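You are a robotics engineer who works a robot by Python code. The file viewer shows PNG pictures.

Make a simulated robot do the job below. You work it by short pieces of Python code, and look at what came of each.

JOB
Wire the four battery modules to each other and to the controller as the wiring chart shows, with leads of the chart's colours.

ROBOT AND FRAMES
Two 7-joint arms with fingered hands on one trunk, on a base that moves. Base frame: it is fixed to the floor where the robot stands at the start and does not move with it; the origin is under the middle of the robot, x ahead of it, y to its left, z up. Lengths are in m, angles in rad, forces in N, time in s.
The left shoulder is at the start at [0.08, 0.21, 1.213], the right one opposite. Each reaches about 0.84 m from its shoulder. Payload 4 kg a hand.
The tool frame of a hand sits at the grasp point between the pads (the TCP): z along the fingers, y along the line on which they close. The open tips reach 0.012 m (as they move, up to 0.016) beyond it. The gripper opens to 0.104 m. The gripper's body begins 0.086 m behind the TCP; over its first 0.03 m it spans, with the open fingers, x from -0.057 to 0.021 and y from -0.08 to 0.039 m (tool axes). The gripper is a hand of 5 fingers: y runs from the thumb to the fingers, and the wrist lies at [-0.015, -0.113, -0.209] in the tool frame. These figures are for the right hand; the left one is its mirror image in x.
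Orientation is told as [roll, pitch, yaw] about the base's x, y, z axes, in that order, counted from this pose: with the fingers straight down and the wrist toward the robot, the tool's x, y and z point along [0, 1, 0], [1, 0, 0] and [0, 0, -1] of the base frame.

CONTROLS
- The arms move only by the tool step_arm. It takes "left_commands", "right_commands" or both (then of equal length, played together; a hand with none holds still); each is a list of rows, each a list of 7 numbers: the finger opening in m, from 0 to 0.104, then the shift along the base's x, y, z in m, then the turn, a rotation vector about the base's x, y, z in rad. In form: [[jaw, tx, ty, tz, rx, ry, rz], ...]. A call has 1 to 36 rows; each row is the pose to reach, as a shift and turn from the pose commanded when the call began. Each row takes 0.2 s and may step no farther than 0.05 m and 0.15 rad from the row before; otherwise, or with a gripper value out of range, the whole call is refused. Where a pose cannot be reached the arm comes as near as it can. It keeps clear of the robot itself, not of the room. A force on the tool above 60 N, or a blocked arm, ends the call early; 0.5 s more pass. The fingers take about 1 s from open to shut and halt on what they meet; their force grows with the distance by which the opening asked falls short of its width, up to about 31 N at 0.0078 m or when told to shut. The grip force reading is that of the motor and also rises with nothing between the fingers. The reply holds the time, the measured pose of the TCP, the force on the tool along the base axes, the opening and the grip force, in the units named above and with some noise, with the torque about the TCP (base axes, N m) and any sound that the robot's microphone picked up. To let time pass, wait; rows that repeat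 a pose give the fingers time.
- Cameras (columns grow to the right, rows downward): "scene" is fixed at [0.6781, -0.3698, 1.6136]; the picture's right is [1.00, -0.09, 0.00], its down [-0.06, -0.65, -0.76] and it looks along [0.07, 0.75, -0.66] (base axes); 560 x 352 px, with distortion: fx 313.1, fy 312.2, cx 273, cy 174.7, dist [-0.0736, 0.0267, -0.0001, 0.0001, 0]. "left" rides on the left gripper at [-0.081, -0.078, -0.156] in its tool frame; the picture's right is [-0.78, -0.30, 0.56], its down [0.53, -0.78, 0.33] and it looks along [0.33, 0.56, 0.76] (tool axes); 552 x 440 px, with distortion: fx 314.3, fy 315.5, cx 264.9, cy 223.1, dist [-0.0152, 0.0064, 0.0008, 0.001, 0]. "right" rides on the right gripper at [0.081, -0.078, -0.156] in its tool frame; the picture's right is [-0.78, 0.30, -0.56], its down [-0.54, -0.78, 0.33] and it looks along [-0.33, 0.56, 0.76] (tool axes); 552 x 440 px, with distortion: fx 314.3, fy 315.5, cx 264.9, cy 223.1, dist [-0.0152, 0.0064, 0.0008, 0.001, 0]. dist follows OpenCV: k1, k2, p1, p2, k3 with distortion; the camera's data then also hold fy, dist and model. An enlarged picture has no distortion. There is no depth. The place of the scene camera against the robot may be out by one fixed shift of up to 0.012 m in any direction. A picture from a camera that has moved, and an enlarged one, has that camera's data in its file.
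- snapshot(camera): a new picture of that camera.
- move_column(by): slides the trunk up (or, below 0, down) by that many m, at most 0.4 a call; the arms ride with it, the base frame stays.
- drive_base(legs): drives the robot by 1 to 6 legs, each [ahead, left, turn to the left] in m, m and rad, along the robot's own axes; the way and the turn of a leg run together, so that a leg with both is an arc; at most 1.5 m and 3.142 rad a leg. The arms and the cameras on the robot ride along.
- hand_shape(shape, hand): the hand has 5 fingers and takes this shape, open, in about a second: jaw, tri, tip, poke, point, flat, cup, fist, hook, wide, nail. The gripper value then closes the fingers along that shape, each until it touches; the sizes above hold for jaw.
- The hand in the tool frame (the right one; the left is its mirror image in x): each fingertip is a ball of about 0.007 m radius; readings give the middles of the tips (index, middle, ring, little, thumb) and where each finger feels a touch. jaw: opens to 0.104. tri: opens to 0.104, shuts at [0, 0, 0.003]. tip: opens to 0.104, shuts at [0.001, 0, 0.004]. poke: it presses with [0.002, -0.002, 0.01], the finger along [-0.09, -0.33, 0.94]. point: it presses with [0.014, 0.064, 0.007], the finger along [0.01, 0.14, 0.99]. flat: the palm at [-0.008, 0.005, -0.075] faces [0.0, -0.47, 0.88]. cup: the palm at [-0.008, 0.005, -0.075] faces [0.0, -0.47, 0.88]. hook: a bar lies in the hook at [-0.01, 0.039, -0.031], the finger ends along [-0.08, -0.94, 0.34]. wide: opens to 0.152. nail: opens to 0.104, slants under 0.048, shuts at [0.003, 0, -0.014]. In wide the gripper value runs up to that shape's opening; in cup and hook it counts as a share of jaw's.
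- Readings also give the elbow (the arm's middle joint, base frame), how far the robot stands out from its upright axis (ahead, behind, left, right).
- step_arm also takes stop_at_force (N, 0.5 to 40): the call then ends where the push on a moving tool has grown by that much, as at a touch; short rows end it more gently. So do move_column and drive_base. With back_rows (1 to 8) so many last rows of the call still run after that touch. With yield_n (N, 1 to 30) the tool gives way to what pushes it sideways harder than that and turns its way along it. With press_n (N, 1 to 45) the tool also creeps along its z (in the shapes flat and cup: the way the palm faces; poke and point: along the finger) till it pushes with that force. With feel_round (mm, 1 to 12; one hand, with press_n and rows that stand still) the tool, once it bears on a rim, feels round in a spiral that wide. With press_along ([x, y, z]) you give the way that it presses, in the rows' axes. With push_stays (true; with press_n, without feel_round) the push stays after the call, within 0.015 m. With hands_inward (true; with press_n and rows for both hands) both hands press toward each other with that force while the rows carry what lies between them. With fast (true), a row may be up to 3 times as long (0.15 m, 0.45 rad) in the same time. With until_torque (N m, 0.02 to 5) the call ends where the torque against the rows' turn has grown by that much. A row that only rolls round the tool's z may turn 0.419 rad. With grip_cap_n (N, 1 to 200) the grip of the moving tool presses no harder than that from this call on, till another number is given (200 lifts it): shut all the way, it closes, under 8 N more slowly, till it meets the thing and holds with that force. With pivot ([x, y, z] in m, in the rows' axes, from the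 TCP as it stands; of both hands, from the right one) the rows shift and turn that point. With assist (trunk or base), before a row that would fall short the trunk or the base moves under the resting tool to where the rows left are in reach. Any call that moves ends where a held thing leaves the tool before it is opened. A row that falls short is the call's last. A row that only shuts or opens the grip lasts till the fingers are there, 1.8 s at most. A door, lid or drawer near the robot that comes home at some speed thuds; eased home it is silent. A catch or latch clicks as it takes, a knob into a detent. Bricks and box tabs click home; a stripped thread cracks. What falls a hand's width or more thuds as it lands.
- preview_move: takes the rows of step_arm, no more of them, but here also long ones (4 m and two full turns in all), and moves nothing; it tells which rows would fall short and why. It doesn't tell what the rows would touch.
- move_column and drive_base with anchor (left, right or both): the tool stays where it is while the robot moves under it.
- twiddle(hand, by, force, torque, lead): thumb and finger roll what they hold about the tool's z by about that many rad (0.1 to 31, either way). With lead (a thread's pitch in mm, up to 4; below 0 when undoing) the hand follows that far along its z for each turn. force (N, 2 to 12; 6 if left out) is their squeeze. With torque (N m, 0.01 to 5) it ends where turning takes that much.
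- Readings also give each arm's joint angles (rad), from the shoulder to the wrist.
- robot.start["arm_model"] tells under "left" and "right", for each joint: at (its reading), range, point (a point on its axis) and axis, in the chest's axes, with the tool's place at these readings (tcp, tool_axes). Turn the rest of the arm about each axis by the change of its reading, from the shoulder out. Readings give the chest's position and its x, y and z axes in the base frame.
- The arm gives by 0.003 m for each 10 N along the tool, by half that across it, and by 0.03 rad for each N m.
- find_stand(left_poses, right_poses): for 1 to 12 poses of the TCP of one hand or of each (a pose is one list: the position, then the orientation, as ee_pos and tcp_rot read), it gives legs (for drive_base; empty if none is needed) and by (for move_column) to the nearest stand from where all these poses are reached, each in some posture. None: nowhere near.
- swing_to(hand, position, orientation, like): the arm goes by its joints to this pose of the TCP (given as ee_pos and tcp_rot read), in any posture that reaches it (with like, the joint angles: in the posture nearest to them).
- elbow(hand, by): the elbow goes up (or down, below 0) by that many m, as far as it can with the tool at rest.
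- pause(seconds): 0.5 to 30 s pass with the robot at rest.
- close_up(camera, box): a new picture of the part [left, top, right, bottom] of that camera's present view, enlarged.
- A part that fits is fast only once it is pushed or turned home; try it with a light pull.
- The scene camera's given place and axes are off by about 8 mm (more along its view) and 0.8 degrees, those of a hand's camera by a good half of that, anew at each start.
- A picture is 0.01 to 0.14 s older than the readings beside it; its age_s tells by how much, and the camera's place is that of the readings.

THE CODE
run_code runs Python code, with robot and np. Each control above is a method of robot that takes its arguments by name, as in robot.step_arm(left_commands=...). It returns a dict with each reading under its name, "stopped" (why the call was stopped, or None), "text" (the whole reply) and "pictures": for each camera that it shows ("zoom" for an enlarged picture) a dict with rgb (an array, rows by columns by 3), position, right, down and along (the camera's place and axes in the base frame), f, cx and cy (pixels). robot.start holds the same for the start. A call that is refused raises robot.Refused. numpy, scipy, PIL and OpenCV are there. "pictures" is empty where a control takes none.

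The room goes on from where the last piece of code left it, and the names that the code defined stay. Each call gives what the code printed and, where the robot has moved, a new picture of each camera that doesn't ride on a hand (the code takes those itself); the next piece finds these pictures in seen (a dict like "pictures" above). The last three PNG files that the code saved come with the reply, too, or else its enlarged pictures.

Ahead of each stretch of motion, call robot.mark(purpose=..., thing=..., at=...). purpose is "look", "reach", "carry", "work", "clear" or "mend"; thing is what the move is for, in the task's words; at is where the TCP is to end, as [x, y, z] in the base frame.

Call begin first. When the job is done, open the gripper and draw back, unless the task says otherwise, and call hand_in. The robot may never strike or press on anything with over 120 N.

Request:
begin()

```text
The code runs in /workdir/runs/start0.
time: 0.0
left_ee_pos: [0.5393, 0.1968, 1.0605]
left_tcp_rot: [0.0, 0.0, 0.0]
left_ft_force: [-0.5, -1.0, -1.1]
left_torque: [0.01, 0.03, 0.01]
left_grip_width: 0.1036
left_gripper_force: 0.0
left_shape: jaw
left_fingertips: [[-0.0056, 0.058, 0.0026], [0.0097, 0.0584, 0.0044], [0.0277, 0.0598, 0.0002], [0.0431, 0.057, -0.0182], [0.0005, -0.059, 0.0018]]
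left_joint angles: [0.021, 0.852, -0.021, 1.773, 0.019, -1.979, 0.012]
left_elbow: [0.291, 0.2173, 1.0004]
right_ee_pos: [0.4288, -0.1672, 0.9863]
right_tcp_rot: [0.003, 0.002, -0.001]
right_ft_force: [-0.1, -0.2, -0.2]
right_torque: [0.0, -0.04, 0.01]
right_grip_width: 0.1038
right_gripper_force: 0.0
right_shape: jaw
right_fingertips: [[0.0063, 0.0579, 0.0033], [-0.0115, 0.0592, 0.0045], [-0.0277, 0.0587, -0.0005], [-0.0432, 0.0566, -0.0184], [-0.0001, -0.0584, 0.0018]]
right_joint angles: [-0.028, 0.396, -0.105, 2.211, -0.045, -1.962, 0.105]
right_elbow: [0.176, -0.2075, 0.9287]
trunk travel left (down, up): [-0.588, 0.252]
robot x, y, heading: [-0.0007, -0.0026, -0.003]
stands out: [0.616, 0.27, 0.276, 0.276]
chest position: [0.003, -0.0004, 1.2134]
chest axes: [[1.0, 0.0, -0.0025], [0.0, 1.0, -0.0001], [0.0025, 0.0001, 1.0]]
at 0 s; pictures: scene
```

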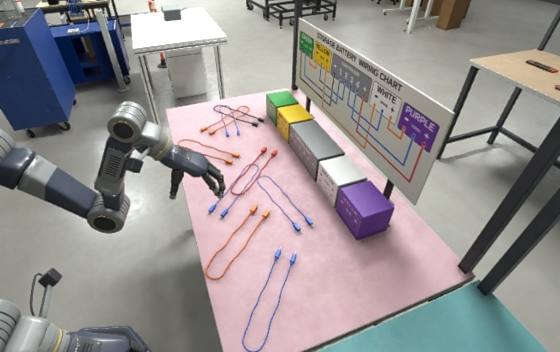

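```python
from PIL import Image
import json
def save(p,name,scale=1):
    im=Image.fromarray(np.asarray(p['rgb']).astype(np.uint8))
    if scale!=1: im=im.resize((int(im.width*scale),int(im.height*scale)),Image.LANCZOS)
    im.save(name); return im
print(robot.start.keys())
for k,v in robot.start.items():
    if k!='pictures': print(k,v)
for k,v in robot.start['pictures'].items():
    print(k,{a:b for a,b in v.items() if a!='rgb'})
L=robot.snapshot(camera='left');R=robot.snapshot(camera='right')
print(L['text'])
save(L['pictures']['left'],'l.png',2);save(R['pictures']['right'],'r.png',2)
z=robot.close_up(camera='scene',box=[290,10,470,210])
print({a:b for a,b in z['pictures']['zoom'].items() if a!='rgb'}, z['pictures']['zoom']['rgb'].shape)
save(z['pictures']['zoom'],'z.png')
```

```text
dict_keys(['stopped', 'text', 'time', 'left_ee_pos', 'left_tcp_rot', 'left_ft_force', 'left_torque', 'left_grip_width', 'left_gripper_force', 'left_shape', 'left_fingertips', 'left_joint angles', 'left_elbow', 'right_ee_pos', 'right_tcp_rot', 'right_ft_force', 'right_torque', 'right_grip_width', 'right_gripper_force', 'right_shape', 'right_fingertips', 'right_joint angles', 'right_elbow', 'trunk travel left (down, up)', 'robot x, y, heading', 'stands out', 'chest position', 'chest axes', 'pictures', 'arm_model'])
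stopped None
text time: 0.0
left_ee_pos: [0.5393, 0.1968, 1.0605]
left_tcp_rot: [0.0, 0.0, 0.0]
left_ft_force: [-0.5, -1.0, -1.1]
left_torque: [0.01, 0.03, 0.01]
left_grip_width: 0.1036
left_gripper_force: 0.0
left_shape: jaw
left_fingertips: [[-0.0056, 0.058, 0.0026], [0.0097, 0.0584, 0.0044], [0.0277, 0.0598, 0.0002], [0.0431, 0.057, -0.0182], [0.0005, -0.059, 0.0018]]
left_joint angles: [0.021, 0.852, -0.021, 1.773, 0.019, -1.979, 0.012]
left_elbow: [0.291, 0.2173, 1.0004]
right_ee_pos: [0.4288, -0.1672, 0.9863]
right_tcp_rot: [0.003, 0.002, -0.001]
right_ft_force: [-0.1, -0.2, -0.2]
right_torque: [0.0, -0.04, 0.01]
right_grip_width: 0.1038
right_gripper_force: 0.0
right_shape: jaw
right_fingertips: [[0.0063, 0.0579, 0.0033], [-0.0115, 0.0592, 0.0045], [-0.0277, 0.0587, -0.0005], [-0.0432, 0.0566, -0.0184], [-0.0001, -0.0584, 0.0018]]
right_joint angles: [-0.028, 0.396, -0.105, 2.211, -0.045, -1.962, 0.105]
right_elbow: [0.176, -0.2075, 0.9287]
trunk travel left (down, up): [-0.588, 0.252]
robot x, y, heading: [-0.0007, -0.0026, -0.003]
stands out: [0.616, 0.27, 0.276, 0.276]
chest position: [0.003, -0.0004, 1.2134]
chest axes: [[1.0, 0.0, -0.0025], [0.0, 1.0, -0.0001], [0.0025, 0.0001, 1.0]]
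time 0.0
left_ee_pos [0.5393, 0.1968, 1.0605]
left_tcp_rot [0.0, 0.0, 0.0]
left_ft_force [-0.5, -1.0, -1.1]
left_torque [0.01, 0.03, 0.01]
left_grip_width 0.1036
left_gripper_force 0.0
left_shape jaw
left_fingertips [[-0.0056, 0.058, 0.0026], [0.0097, 0.0584, 0.0044], [0.0277, 0.0598, 0.0002], [0.0431, 0.057, -0.0182], [0.0005, -0.059, 0.0018]]
left_joint angles [0.021, 0.852, -0.021, 1.773, 0.019, -1.979, 0.012]
left_elbow [0.291, 0.2173, 1.0004]
right_ee_pos [0.4288, -0.1672, 0.9863]
right_tcp_rot [0.003, 0.002, -0.001]
right_ft_force [-0.1, -0.2, -0.2]
right_torque [0.0, -0.04, 0.01]
right_grip_width 0.1038
right_gripper_force 0.0
right_shape jaw
right_fingertips [[0.0063, 0.0579, 0.0033], [-0.0115, 0.0592, 0.0045], [-0.0277, 0.0587, -0.0005], [-0.0432, 0.0566, -0.0184], [-0.0001, -0.0584, 0.0018]]
right_joint angles [-0.028, 0.396, -0.105, 2.211, -0.045, -1.962, 0.105]
right_elbow [0.176, -0.2075, 0.9287]
trunk travel left (down, up) [-0.588, 0.252]
robot x, y, heading [-0.0007, -0.0026, -0.003]
stands out [0.616, 0.27, 0.276, 0.276]
chest position [0.003, -0.0004, 1.2134]
chest axes [[1.0, 0.0, -0.0025], [0.0, 1.0, -0.0001], [0.0025, 0.0001, 1.0]]
arm_model {'left': {'at': [0.02094, 0.85242, -0.02164, 1.77395, 0.0185, -1.97885, 0.01187], 'range': [[-1.8675, 1.8675], [-1.15192, 2.16421], [-2.56563, 2.56563], [0.03491, 2.56563], [-2.86234, 2.86234], [-2.00713, 2.00713], [-3.00197, 3.00197]], 'point': [[0.0768, 0.2099, 0.0703], [0.077, 0.2099, 0.0003], [0.1449, 0.2113, -0.0588], [0.2901, 0.2148, -0.2117], [0.3198, 0.2135, -0.1182], [0.42, 0.2113, 0.0595], [0.4623, 0.2113, 0.0038]], 'axis': [[-0.0025, -0.0001, 1.0], [0.021, -0.9998, 0.0], [-0.7543, -0.0158, 0.6563], [0.0068, -0.9998, -0.0163], [-0.4908, 0.0109, -0.8712], [-0.0094, -0.9999, -0.0072], [-0.6049, -0.0001, 0.7963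]], 'slides': [False, False, False, False, False, False, False], 'tcp': [0.5342, 0.1963, -0.1493], 'tool_axes': [[0.0, 1.0, 0.0001], [1.0, 0.0, 0.0039], [0.0039, 0.0001, -1.0]]}, 'right': {'at': [-0.02705, 0.39549, -0.10402, 2.21063, -0.04573, -1.96158, 0.10455], 'range': [[-1.8675, 1.8675], [-1.15192, 2.16421], [-2.56563, 2.56563], [0.03491, 2.56563], [-2.86234, 2.86234], [-2.00713, 2.00713], [-3.00197, 3.00197]], 'point': [[0.0768, -0.2101, 0.0703], [0.077, -0.2101, 0.0003], [0.1118, -0.2091, -0.0827], [0.1749, -0.2095, -0.284], [0.2059, -0.2019, -0.1913], [0.3083, -0.1822, -0.0159], [0.3506, -0.1822, -0.0717]], 'axis': [[0.0025, 0.0001, -1.0], [0.0271, -0.9996, 0.0], [0.3874, 0.0105, -0.9219], [0.1226, -0.9916, 0.0402], [0.5017, 0.0969, 0.8596], [0.0832, -0.9945, 0.0635], [0.605, -0.0002, -0.7963]], 'slides': [False, False, False, False, False, False, False], 'tcp': [0.4226, -0.1672, -0.2247], 'tool_axes': [[-0.0001, 1.0, -0.0003], [1.0, 0.0001, 0.0039], [0.0039, -0.0003, -1.0]]}}
scene {'position': array([ 0.6781, -0.3698,  1.6136]), 'right': array([ 0.9963, -0.0863,  0.    ]), 'down': array([-0.0566, -0.6533, -0.755 ]), 'along': array([ 0.0652,  0.7521, -0.6558]), 'f': 313.1, 'cx': 273.0, 'cy': 174.7, 'fy': 312.2, 'dist': array([-0.0736,  0.0267, -0.0001,  0.0001,  0.    ]), 'model': 'radial', 'age_s': 0.081}
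right {'position': array([ 0.3503, -0.0865,  1.1417]), 'right': array([ 0.2969, -0.776 ,  0.5565]), 'down': array([-0.7771, -0.535 , -0.3314]), 'along': array([ 0.5549, -0.3341, -0.7619]), 'f': 314.3, 'cx': 264.9, 'cy': 223.1, 'fy': 315.5, 'dist': array([-0.0152,  0.0064,  0.0008,  0.001 ,  0.    ]), 'model': 'radial', 'age_s': 0.023}
left {'position': array([0.4622, 0.1136, 1.2156]), 'right': array([-0.2973, -0.7767, -0.5554]), 'down': array([-0.7772,  0.5348, -0.3317]), 'along': array([ 0.5546,  0.3331, -0.7626]), 'f': 314.3, 'cx': 264.9, 'cy': 223.1, 'fy': 315.5, 'dist': array([-0.0152,  0.0064,  0.0008,  0.001 ,  0.    ]), 'model': 'radial', 'age_s': 0.044}
taken
{'position': array([ 0.6781, -0.3698,  1.6136]), 'right': array([ 0.9963, -0.0863,  0.    ]), 'down': array([-0.0566, -0.6533, -0.755 ]), 'along': array([ 0.0652,  0.7521, -0.6558]), 'f': 526.1, 'cx': 93.4, 'cy': 288.7, 'age_s': 0.081} (350, 560, 3)
at 0 s; pictures: l.png, r.png, z.png
```

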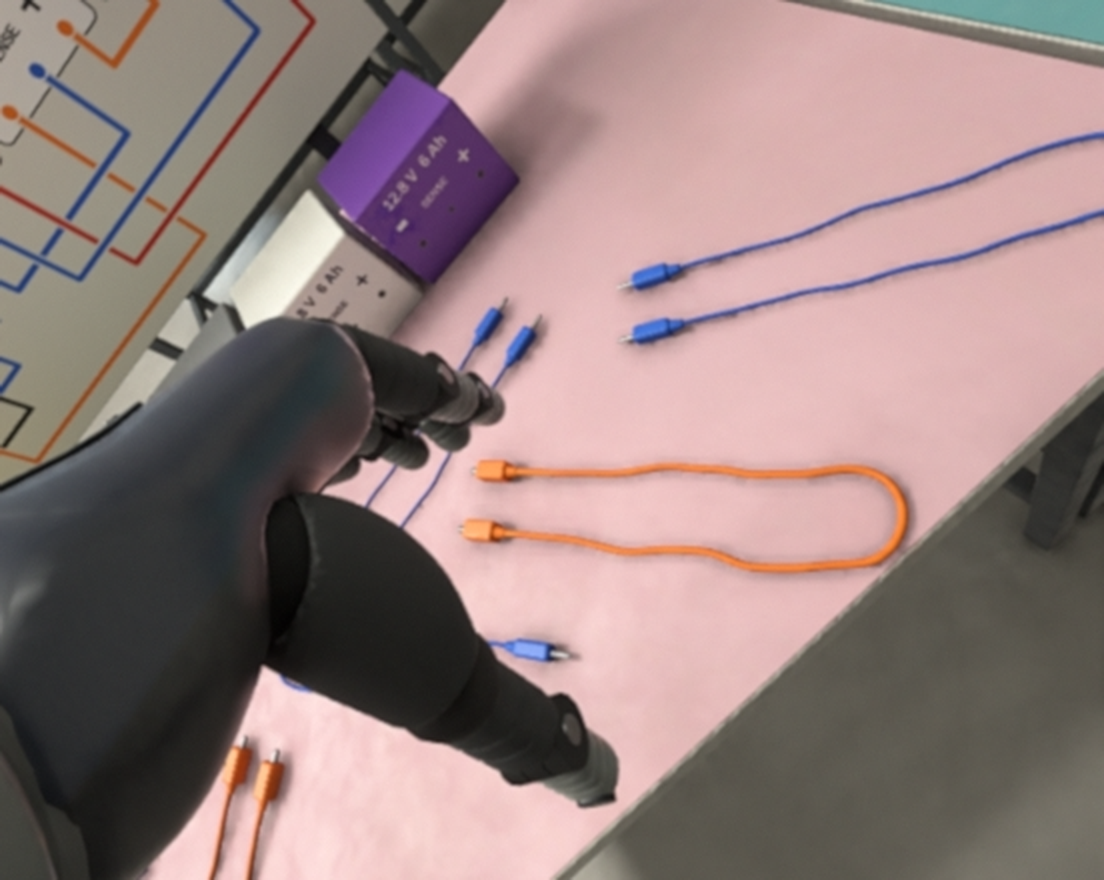

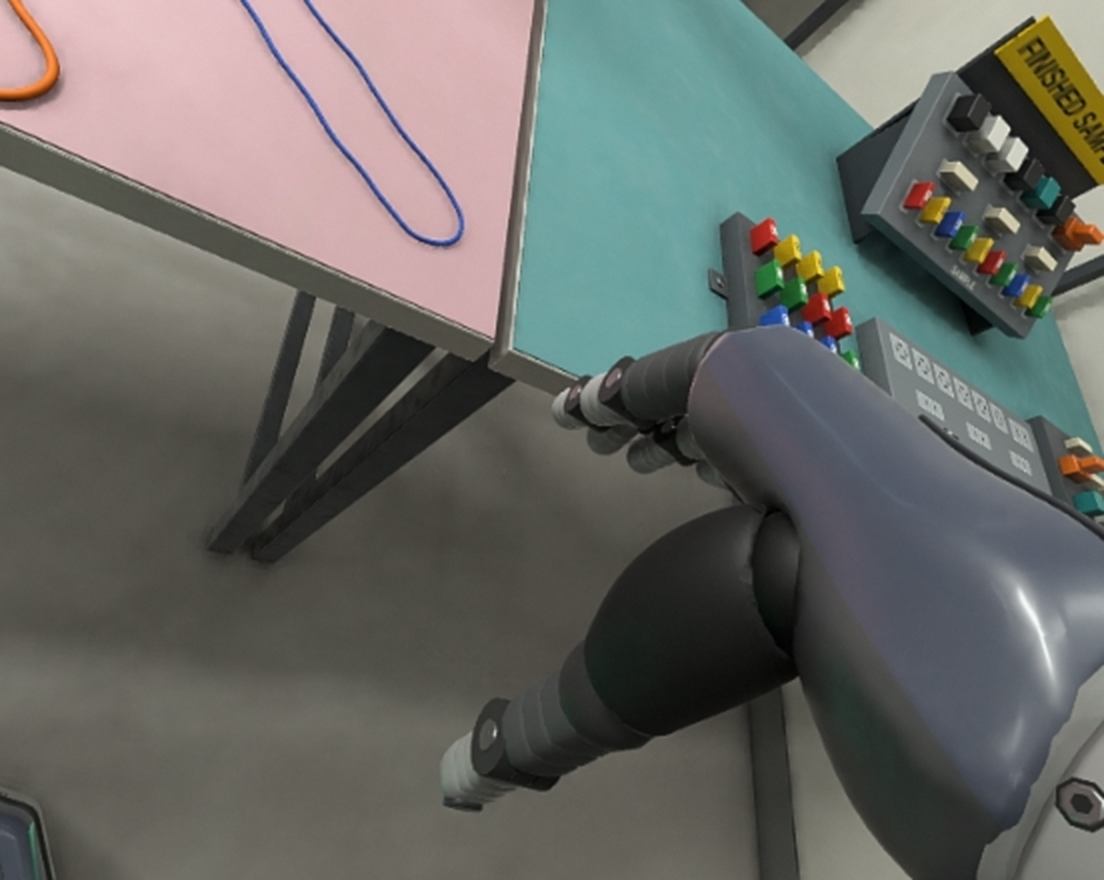

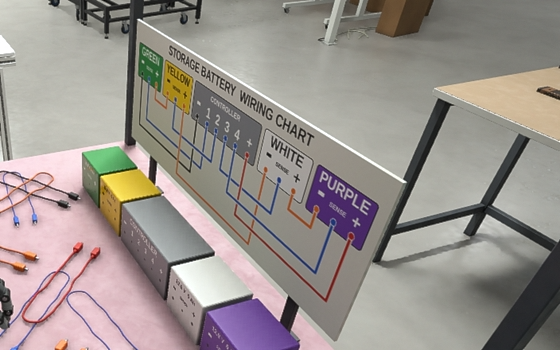

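```python
import cv2, pickle
def mosaic(cam, box, Z=5.5):
    # returns undistorted high-res picture dict
    W,H=(560,352) if cam=='scene' else (552,440)
    tw,th=W/Z,H/Z
    l,t,r,b=box
    nx=max(1,int(np.ceil((r-l)/(tw*0.85)))); ny=max(1,int(np.ceil((b-t)/(th*0.85))))
    xs=np.linspace(l,max(l,r-tw),nx); ys=np.linspace(t,max(t,b-th),ny)
    tiles=[]
    for y in ys:
        for x in xs:
            x=min(x,W-tw); y=min(y,H-th)
            z=robot.close_up(camera=cam,box=[int(x),int(y),int(x+tw),int(y+th)])['pictures']['zoom']
            tiles.append(z)
    F=np.median([z['f'] for z in tiles])
    u0=min(-z['cx']/z['f']*F for z in tiles); u1=max((z['rgb'].shape[1]-z['cx'])/z['f']*F for z in tiles)
    v0=min(-z['cy']/z['f']*F for z in tiles); v1=max((z['rgb'].shape[0]-z['cy'])/z['f']*F for z in tiles)
    Wm,Hm=int(u1-u0),int(v1-v0)
    acc=np.zeros((Hm,Wm,3),np.float32); wt=np.zeros((Hm,Wm),np.float32)
    for z in tiles:
        s=F/z['f']; M=np.array([[s,0,-z['cx']*s-u0],[0,s,-z['cy']*s-v0]])
        h,w=z['rgb'].shape[:2]
        ww=np.minimum(np.minimum(np.arange(w)+1,w-np.arange(w))[None,:],np.minimum(np.arange(h)+1,h-np.arange(h))[:,None]).astype(np.float32)**2
        a=cv2.warpAffine(z['rgb'].astype(np.float32)*ww[...,None],M,(Wm,Hm),flags=cv2.INTER_LINEAR); w_=cv2.warpAffine(ww,M,(Wm,Hm),flags=cv2.INTER_LINEAR)
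        acc+=a; wt+=w_
    img=np.clip(acc/np.maximum(wt,1e-3)[...,None],0,255).astype(np.uint8)
    z=tiles[0]
    return dict(rgb=img,position=z['position'],right=z['right'],down=z['down'],along=z['along'],f=F,cx=-u0,cy=-v0)
import time
t=time.time()
S0=mosaic('scene',[150,10,480,352])
print(time.time()-t,S0['rgb'].shape,S0['f'],S0['cx'],S0['cy'])
save(S0,'s0.png')
```

```text
31.490273475646973 (1872, 1815, 3) 1637.6999999999998 677.4565966781572 900.7454192645375
at 0 s; pictures: s0.png
```

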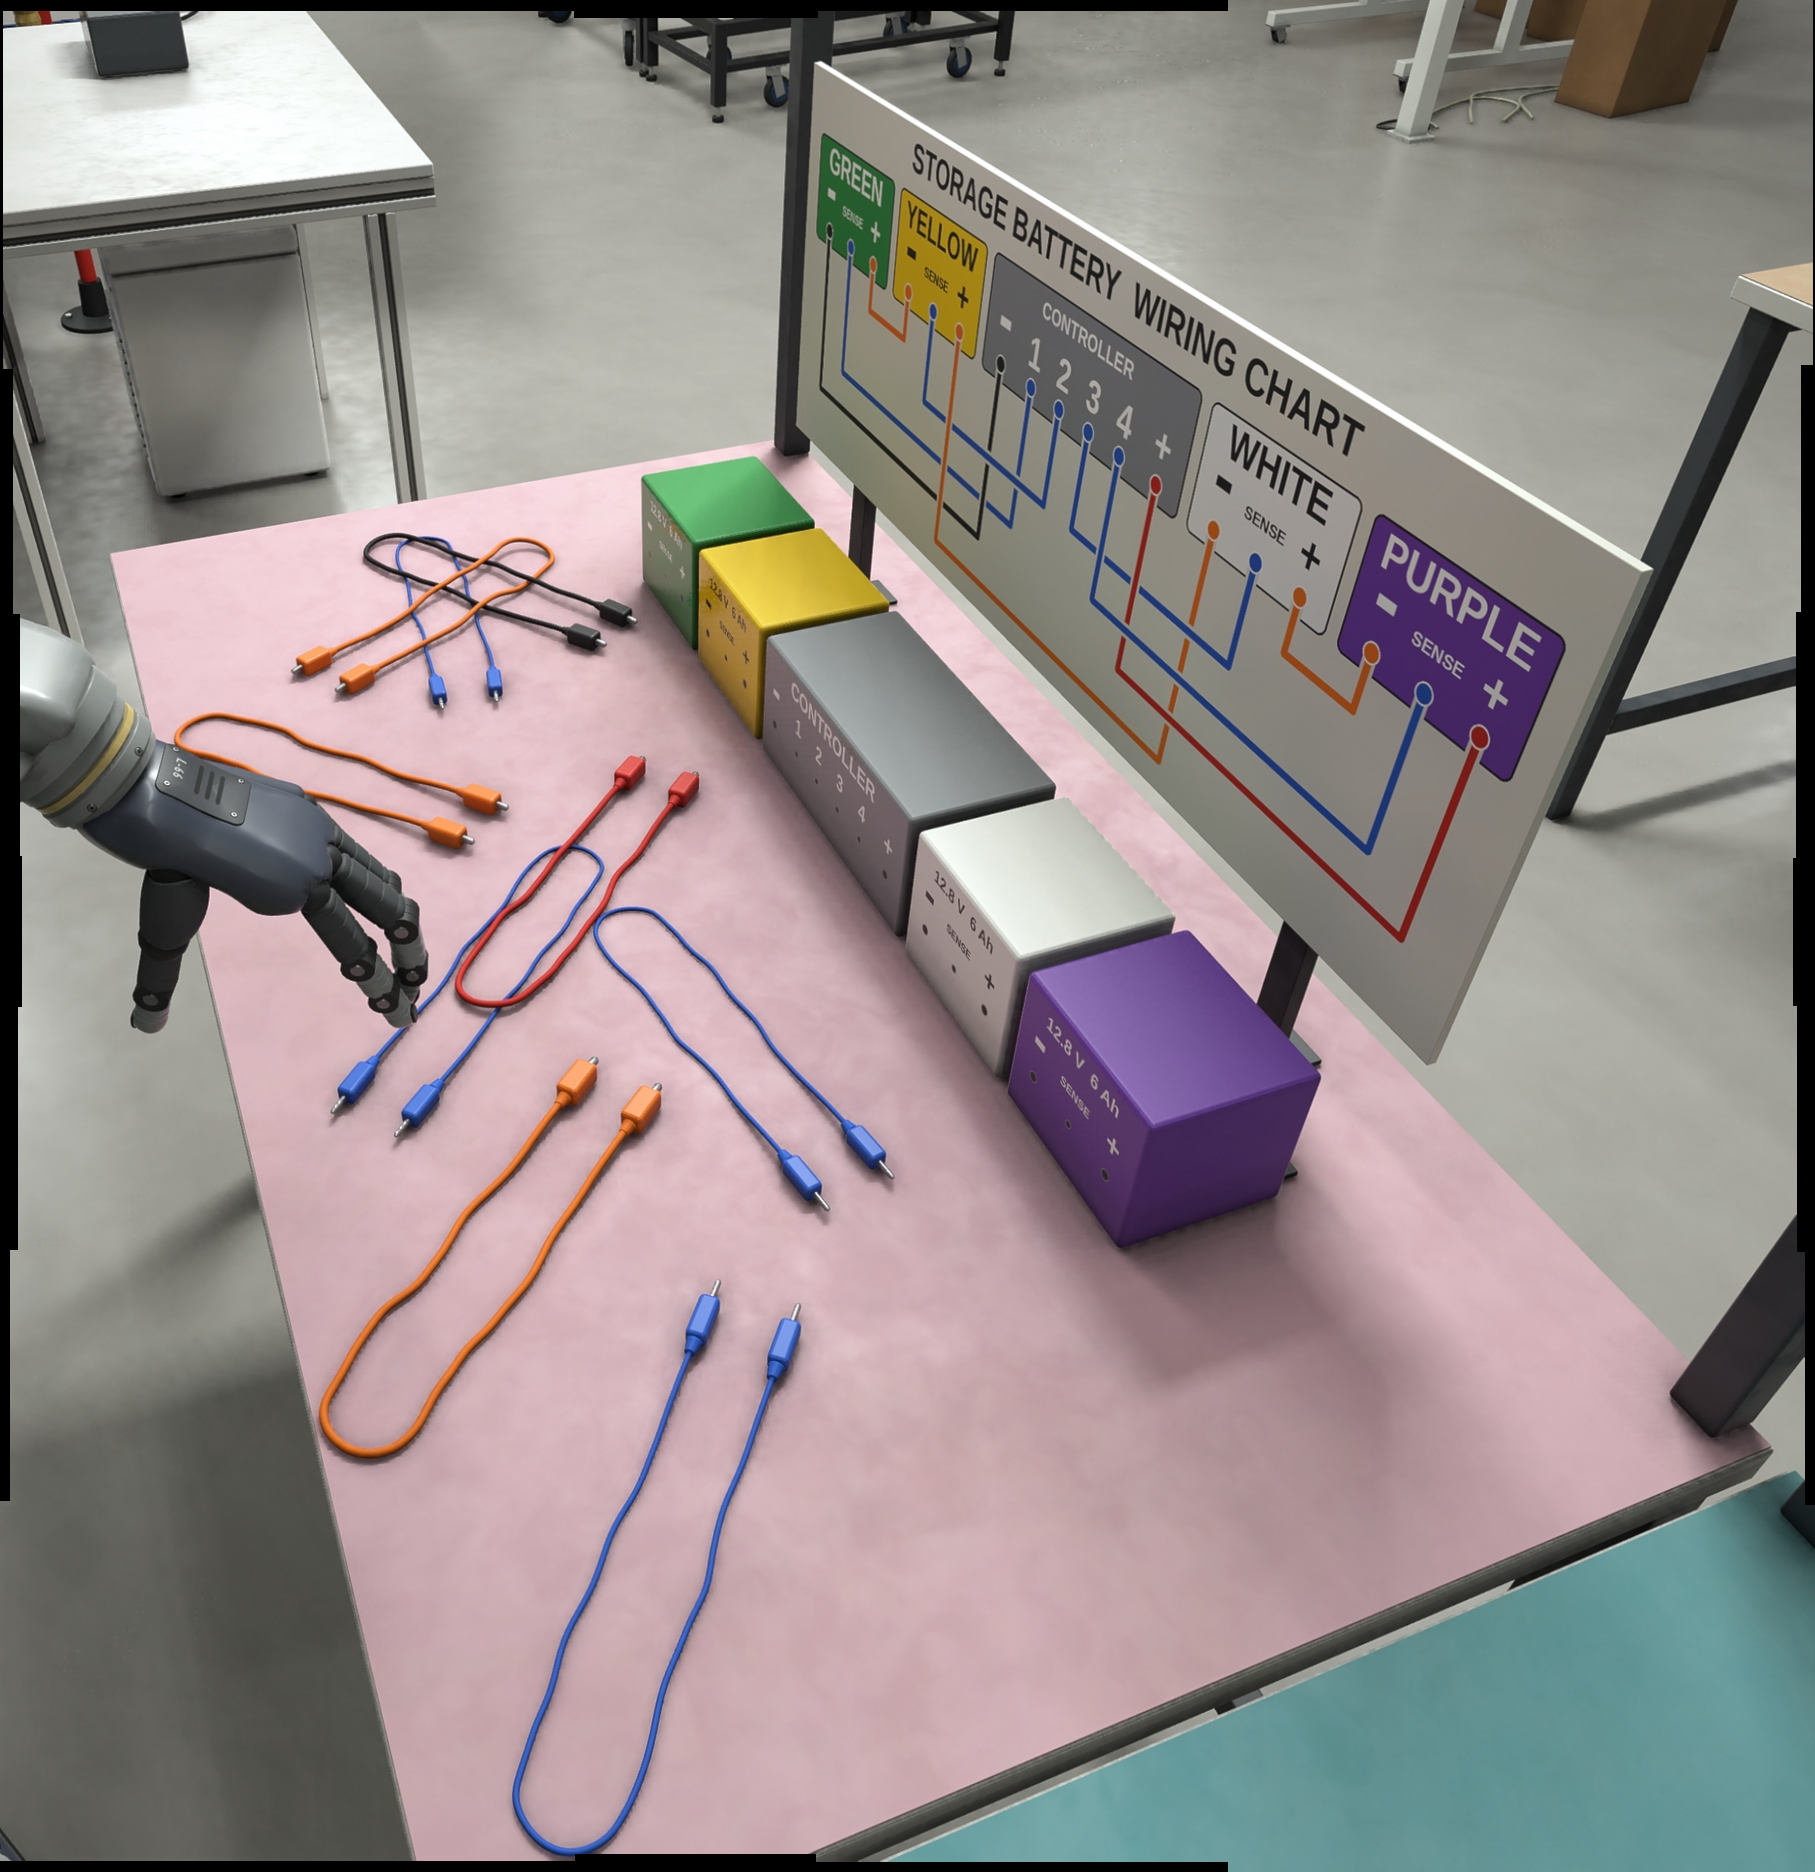

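```python
t=time.time()
L0=mosaic('left',[0,0,552,440],Z=3)
print(time.time()-t,L0['rgb'].shape,L0['f'],L0['cx'],L0['cy'])
save(L0,'l0.png')
R0=mosaic('right',[0,0,552,440],Z=2)
save(R0,'r0.png')
pickle.dump((S0,L0,R0),open('m0.pkl','wb'))
print(R0['rgb'].shape,R0['f'],R0['cx'],R0['cy'])
```

```text
15.929984331130981 (1324, 1659, 3) 935.5 798.8709520725389 673.2489745250432
(884, 1106, 3) 624.0 532.8324742268042 449.10309278350525
at 0 s; pictures: l0.png, r0.png
```

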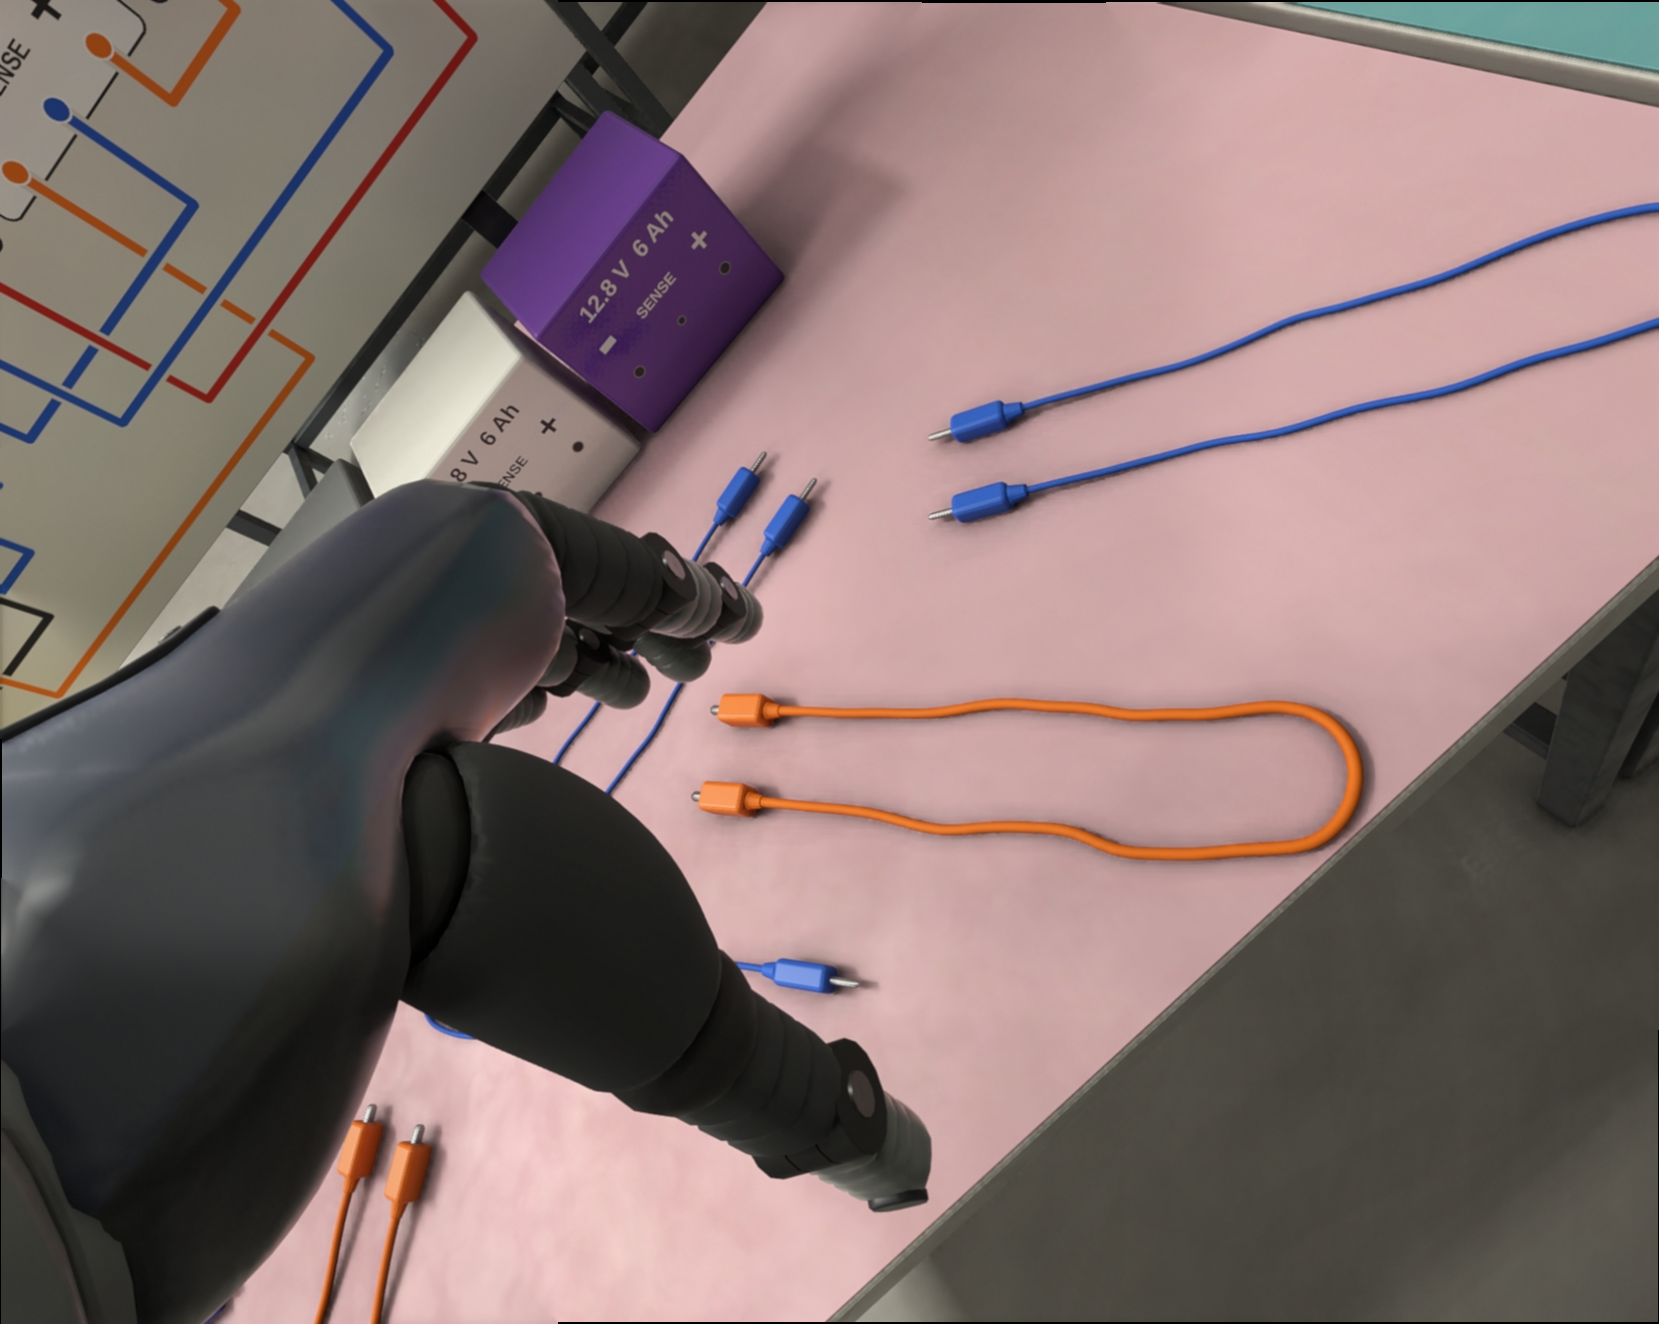

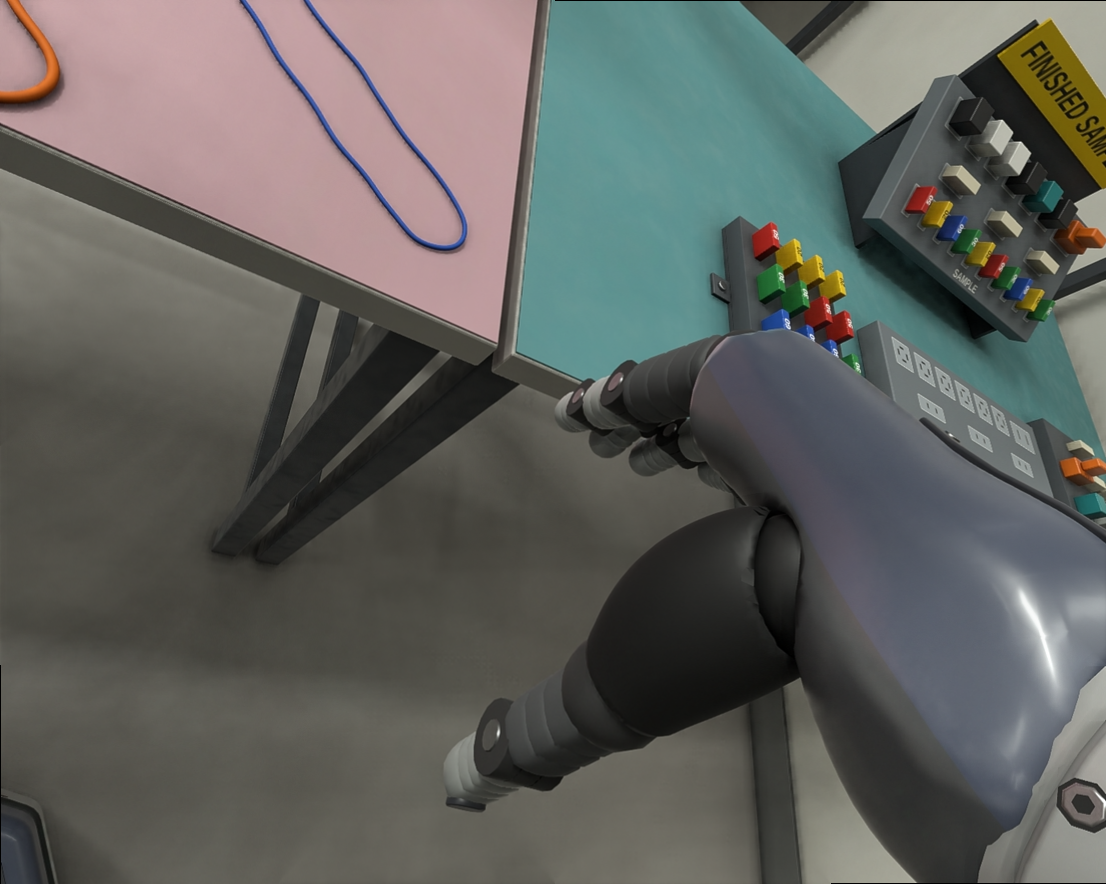

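```python
np.set_printoptions(precision=4,suppress=True,linewidth=160)
def ray(P,uv):
    d=np.array(P['along'])+np.array(P['right'])*(uv[0]-P['cx'])/P['f']+np.array(P['down'])*(uv[1]-P['cy'])/P['f']
    return np.array(P['position']),d/np.linalg.norm(d)
def proj(P,X):
    X=np.asarray(X,float)-P['position']
    z=X@P['along']
    return np.stack([P['cx']+P['f']*(X@P['right'])/z,P['cy']+P['f']*(X@P['down'])/z],-1)
def tri(*obs):
    A=np.zeros((3,3));b=np.zeros(3);rs=[]
    for P,uv in obs:
        o,d=ray(P,uv);M=np.eye(3)-np.outer(d,d);A+=M;b+=M@o;rs.append((o,M))
    X=np.linalg.solve(A,b)
    return X,[np.linalg.norm(M@(X-o)) for o,M in rs]
def onz(P,uv,z):
    o,d=ray(P,uv);return o+d*(z-o[2])/d[2]
pairs={'P+':((1104.5,1174.5),(725,268)),'Ps':((1068,1124),(682,320)),'P-':((1033,1077),(639,372)),'W+':((984,1010),(578,447)),
'b4a':((718,1281),(930,517)),'b4b':((798,1305),(929,438)),'b3a':((829,1210),(815,479)),'b3b':((892,1177),(765,453)),
'o3a':((595,1058),(692,797)),'o3b':((658,1084),(711,710)),'b2b':((395,1136),(858,984)),'o2a':((473,841),(419,1126)),'o2b':((508,806),(372,1105)),
'Pbr':((1120,1247),(785,278)),'Ptr':((1152,1128),(681,155)),'Ptbr':((1320,1073),(607,111)),'Ptl':((1031,973),(537,338)),'Ptbl':((1187,930),(481,274)),
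'chred':((1402,940),(475,38)),'chblue':((1368,852),(391,51)),'chor':((1354,712),(238,9)),'chor2':((1160,763),(312,358)),'chred2':((1118,668),(209,400)),'chW+':((1299,597),(98,46)),'chW-':((1213,531),(15,173))}
for k,(a,b) in pairs.items():
    X,e=tri((S0,a),(L0,b));print(k,X,np.array(e))
```

```text
P+ [0.9691 0.2025 0.8953] [0.002 0.002]
Ps [0.9582 0.2403 0.8958] [0.0018 0.0018]
P- [0.9474 0.2788 0.8958] [0.0022 0.0022]
W+ [0.9306 0.3357 0.8965] [0.0017 0.0017]
b4a [0.7485 0.1725 0.8634] [0.0021 0.0021]
b4b [0.7906 0.1541 0.8625] [0.0024 0.0024]
b3a [0.8172 0.2166 0.8624] [0.002 0.002]
b3b [0.8575 0.2368 0.8629] [0.0018 0.0018]
o3a [0.6884 0.3424 0.8679] [0.0015 0.0015]
o3b [0.726  0.317  0.8681] [0.0016 0.0016]
b2b [0.5671 0.2884 0.8686] [0.0018 0.0018]
o2a [0.6104 0.5626 0.8697] [0.0005 0.0005]
o2b [0.6359 0.603  0.8685] [0.0002 0.0002]
Pbr [0.9789 0.1813 0.8561] [0.0021 0.0021]
Ptr [0.9771 0.1805 0.9582] [0.0015 0.0015]
Ptbr [1.0799 0.2105 0.9584] [0.0011 0.0011]
Ptl [0.9424 0.3011 0.9589] [0.001 0.001]
Ptbl [1.0447 0.3302 0.9593] [0.0016 0.0016]
chred [1.1221 0.2455 1.0222] [0.0017 0.0017]
chblue [1.1101 0.2832 1.0528] [0.0014 0.0014]
chor [1.0992 0.3208 1.1186] [0.0009 0.0009]
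chor2 [1.0613 0.4558 0.9908] [0.0022 0.0022]
chred2 [1.0445 0.5135 1.0253] [0.001 0.001]
chW+ [1.0816 0.3784 1.1556] [0.001 0.001]
chW- [1.0594 0.4546 1.1559] [0.0013 0.0013]
at 0 s; pictures: none, as the robot has not moved
```

```python
TH=0.277
U=np.array([np.cos(TH),np.sin(TH),0]);V=np.array([-np.sin(TH),np.cos(TH),0]);Zv=np.array([0,0,1.])
def uvz(X): X=np.asarray(X); return np.array([X@U,X@V,X[2]])
def xyz(u,v,z): return u*U+v*V+z*Zv
def topview(P,z,u0=0.50,u1=1.25,v0=-0.45,v1=0.85,s=1400,grid=0.05):
    # picture: right = -v, up = +u
    W=int((v1-v0)*s);H=int((u1-u0)*s)
    vv=v1-(np.arange(W))/s; uu=u1-(np.arange(H))/s
    X=uu[:,None,None]*U+vv[None,:,None]*V+z*Zv
    m=proj(P,X).astype(np.float32)
    im=cv2.remap(P['rgb'],m[...,0],m[...,1],cv2.INTER_CUBIC).copy()
    if grid:
        for g in np.arange(np.ceil(v0/grid)*grid,v1,grid):
            x=int((v1-g)*s);cv2.line(im,(x,0),(x,H),(120,120,120),1);cv2.putText(im,'%.2f'%g,(x+2,H-5),0,0.45,(0,0,0),1)
        for g in np.arange(np.ceil(u0/grid)*grid,u1,grid):
            y=int((u1-g)*s);cv2.line(im,(0,y),(W,y),(120,120,120),1);cv2.putText(im,'%.2f'%g,(2,y-2),0,0.45,(0,0,0),1)
    return im
Image.fromarray(topview(S0,0.863)).save('top.png')
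for k,(a,b) in pairs.items():
    X,e=tri((S0,a),(L0,b));print(k,uvz(X))
for n,p in dict(fl=(111,554),fr=(415,1860),br=(1772,1450),f2=(260,1190)).items(): print(n,onz(S0,p,0.857),uvz(onz(S0,p,0.857)))
```

```text
P+ [ 0.9875 -0.0702  0.8953]
Ps [ 0.9874 -0.0309  0.8958]
P- [0.9875 0.0091 0.8958]
W+ [0.9869 0.0684 0.8965]
b4a [ 0.7672 -0.0388  0.8634]
b4b [ 0.8026 -0.068   0.8625]
b3a [ 0.8453 -0.0151  0.8624]
b3b [ 0.8895 -0.0067  0.8629]
o3a [0.7558 0.1411 0.8679]
o3b [0.7851 0.1064 0.8681]
b2b [0.6243 0.1223 0.8686]
o2a [0.741  0.3742 0.8697]
o2b [0.7766 0.4061 0.8685]
Pbr [ 0.9912 -0.0933  0.8561]
Ptr [ 0.9892 -0.0936  0.9582]
Ptbr [ 1.0963 -0.0929  0.9584]
Ptl [0.9888 0.0319 0.9589]
Ptbl [1.0952 0.0319 0.9593]
chred [ 1.1464 -0.0707  1.0222]
chblue [ 1.1452 -0.0312  1.0528]
chor [1.145  0.0079 1.1186]
chor2 [1.1454 0.1482 0.9908]
chred2 [1.1451 0.2082 1.0253]
chW+ [1.1438 0.0682 1.1556]
chW- [1.1434 0.1475 1.1559]
fl [0.2701 1.0341 0.857 ] [0.5426 0.9208 0.857 ]
fr [ 0.5902 -0.1057  0.857 ] [ 0.5388 -0.2631  0.857 ]
br [1.2708 0.0258 0.857 ] [ 1.2294 -0.3227  0.857 ]
f2 [0.4875 0.2617 0.857 ] [0.5405 0.1184 0.857 ]
at 0 s; pictures: top.png
```

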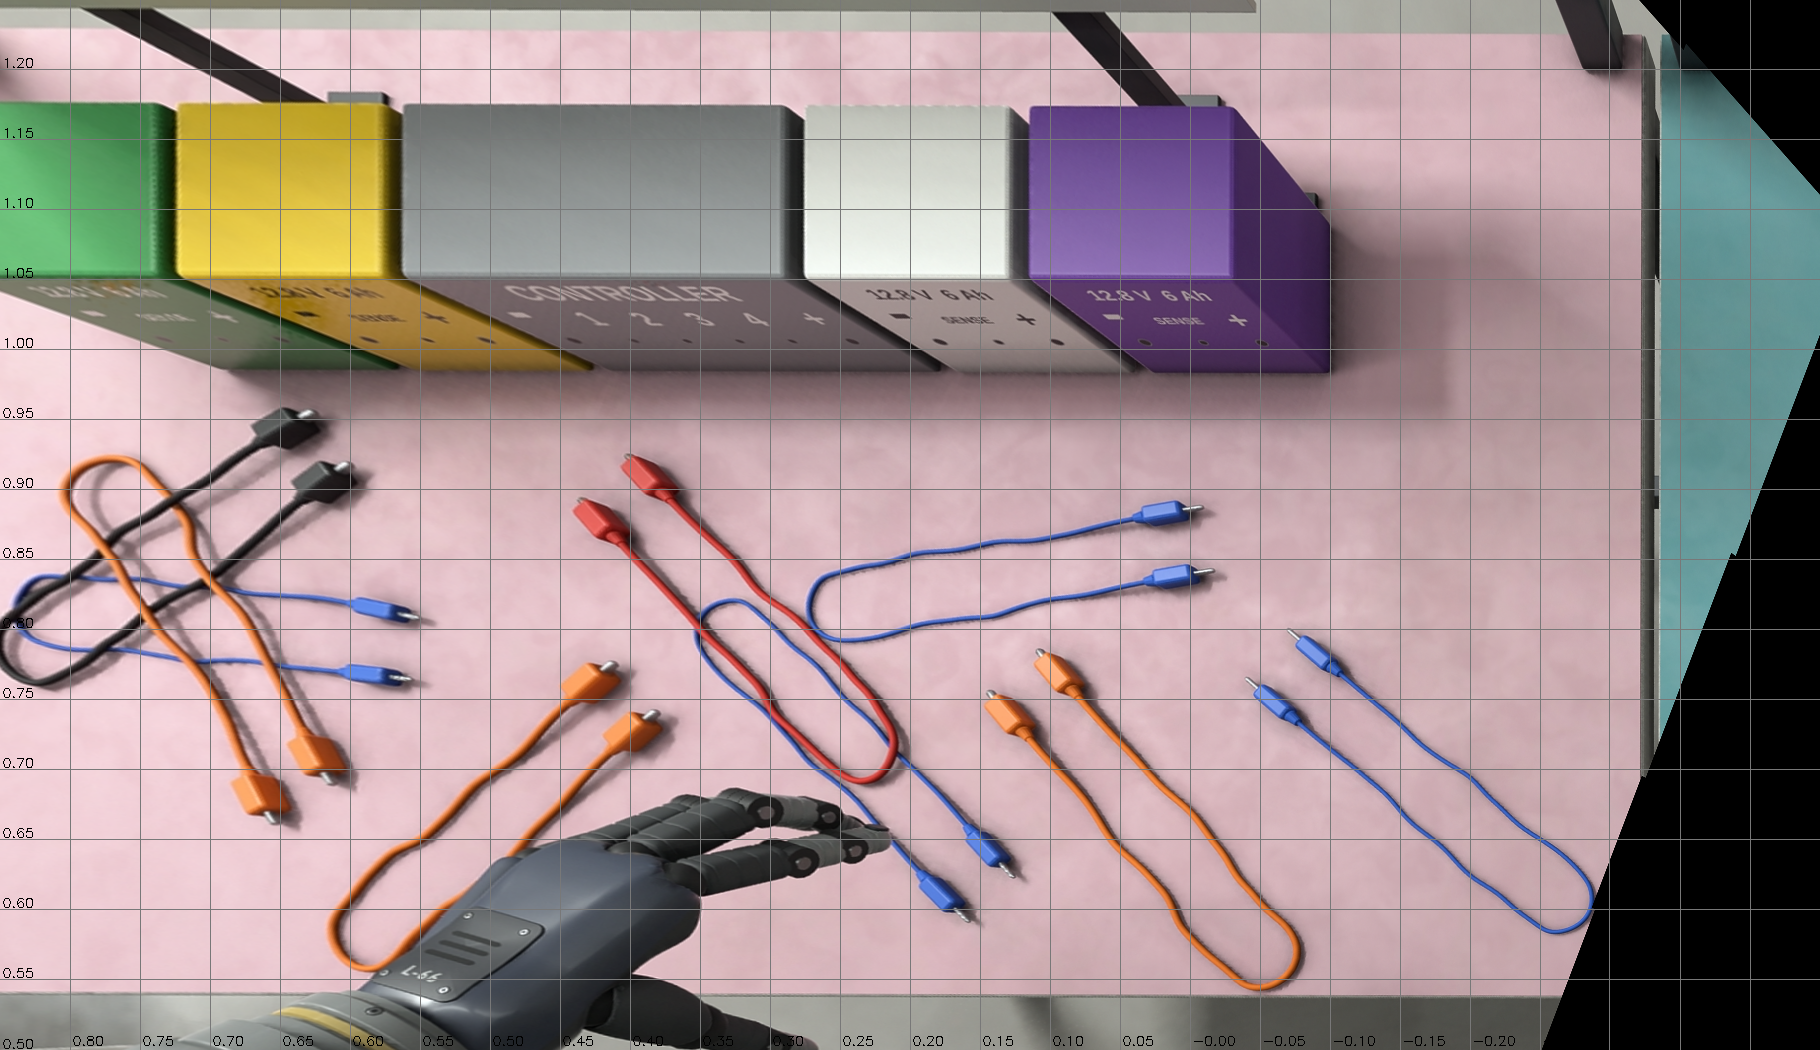

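```python
def zoom(cam,c,Z=6):
    W,H=(560,352) if cam=='scene' else (552,440)
    tw,th=W/Z,H/Z
    x=min(max(c[0]-tw/2,0),W-tw);y=min(max(c[1]-th/2,0),H-th)
    return robot.close_up(camera=cam,box=[int(x),int(y),int(x+tw),int(y+th)])['pictures']['zoom']
def sheet(ps,name,scale=1.5,cols=2):
    ims=[cv2.resize(np.asarray(p['rgb'] if isinstance(p,dict) else p),None,fx=scale,fy=scale,interpolation=cv2.INTER_CUBIC) for p in ps]
    h=max(i.shape[0] for i in ims);w=max(i.shape[1] for i in ims)
    rows=(len(ims)+cols-1)//cols
    out=np.zeros((rows*h,cols*w,3),np.uint8)
    for k,i in enumerate(ims): out[(k//cols)*h:(k//cols)*h+i.shape[0],(k%cols)*w:(k%cols)*w+i.shape[1]]=i
    Image.fromarray(out).save(name)
zs=[zoom('left',(325,153)),zoom('left',(250,250)),zoom('left',(225,105)),zoom('left',(130,385)),zoom('left',(268,322)),zoom('left',(253,165))]
sheet(zs,'a.png',1.5,2)
for z in zs: print(z['rgb'].shape,z['f'],z['cx'],z['cy'])
zz=[zoom('scene',(285,258)),zoom('scene',(260,212)),zoom('scene',(303,224)),zoom('scene',(268,155))]
sheet(zz,'b.png',1.6,2)
for z in zz: print(z['rgb'].shape,z['f'],z['cx'],z['cy'])
for zb in (0.1,0.2,0.3,0.4): print(zb,onz(R0,(45,850),zb),onz(R0,(5,795),zb))
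print('leg',uvz(onz(R0,(235,555),0)),uvz(onz(L0,(1570,820),0)))
```

```text
(443, 552, 3) 1881.6 -84.5 643.4
(443, 552, 3) 1885.1 365.5 63.4
(443, 552, 3) 1874.8 515.6 929.2
(443, 552, 3) 1859.5 1079.9 -734.8
(443, 552, 3) 1881.6 257.7 -366.3
(443, 552, 3) 1881.6 347.7 571.6
(350, 560, 3) 1814.4 212.4 -310.6
(350, 560, 3) 1840.7 360.1 -43.2
(350, 560, 3) 1830.0 105.7 -113.1
(350, 560, 3) 1846.0 312.4 294.9
0.1 [ 0.2199 -0.1391  0.1   ] [ 0.2569 -0.0676  0.1   ]
0.2 [ 0.2324 -0.134   0.2   ] [ 0.2659 -0.0694  0.2   ]
0.3 [ 0.2449 -0.129   0.3   ] [ 0.2748 -0.0712  0.3   ]
0.4 [ 0.2575 -0.1239  0.4   ] [ 0.2838 -0.073   0.4   ]
leg [ 0.5826 -0.3153  0.    ] [ 0.5897 -0.2713  0.    ]
at 0 s; pictures: a.png, b.png
```

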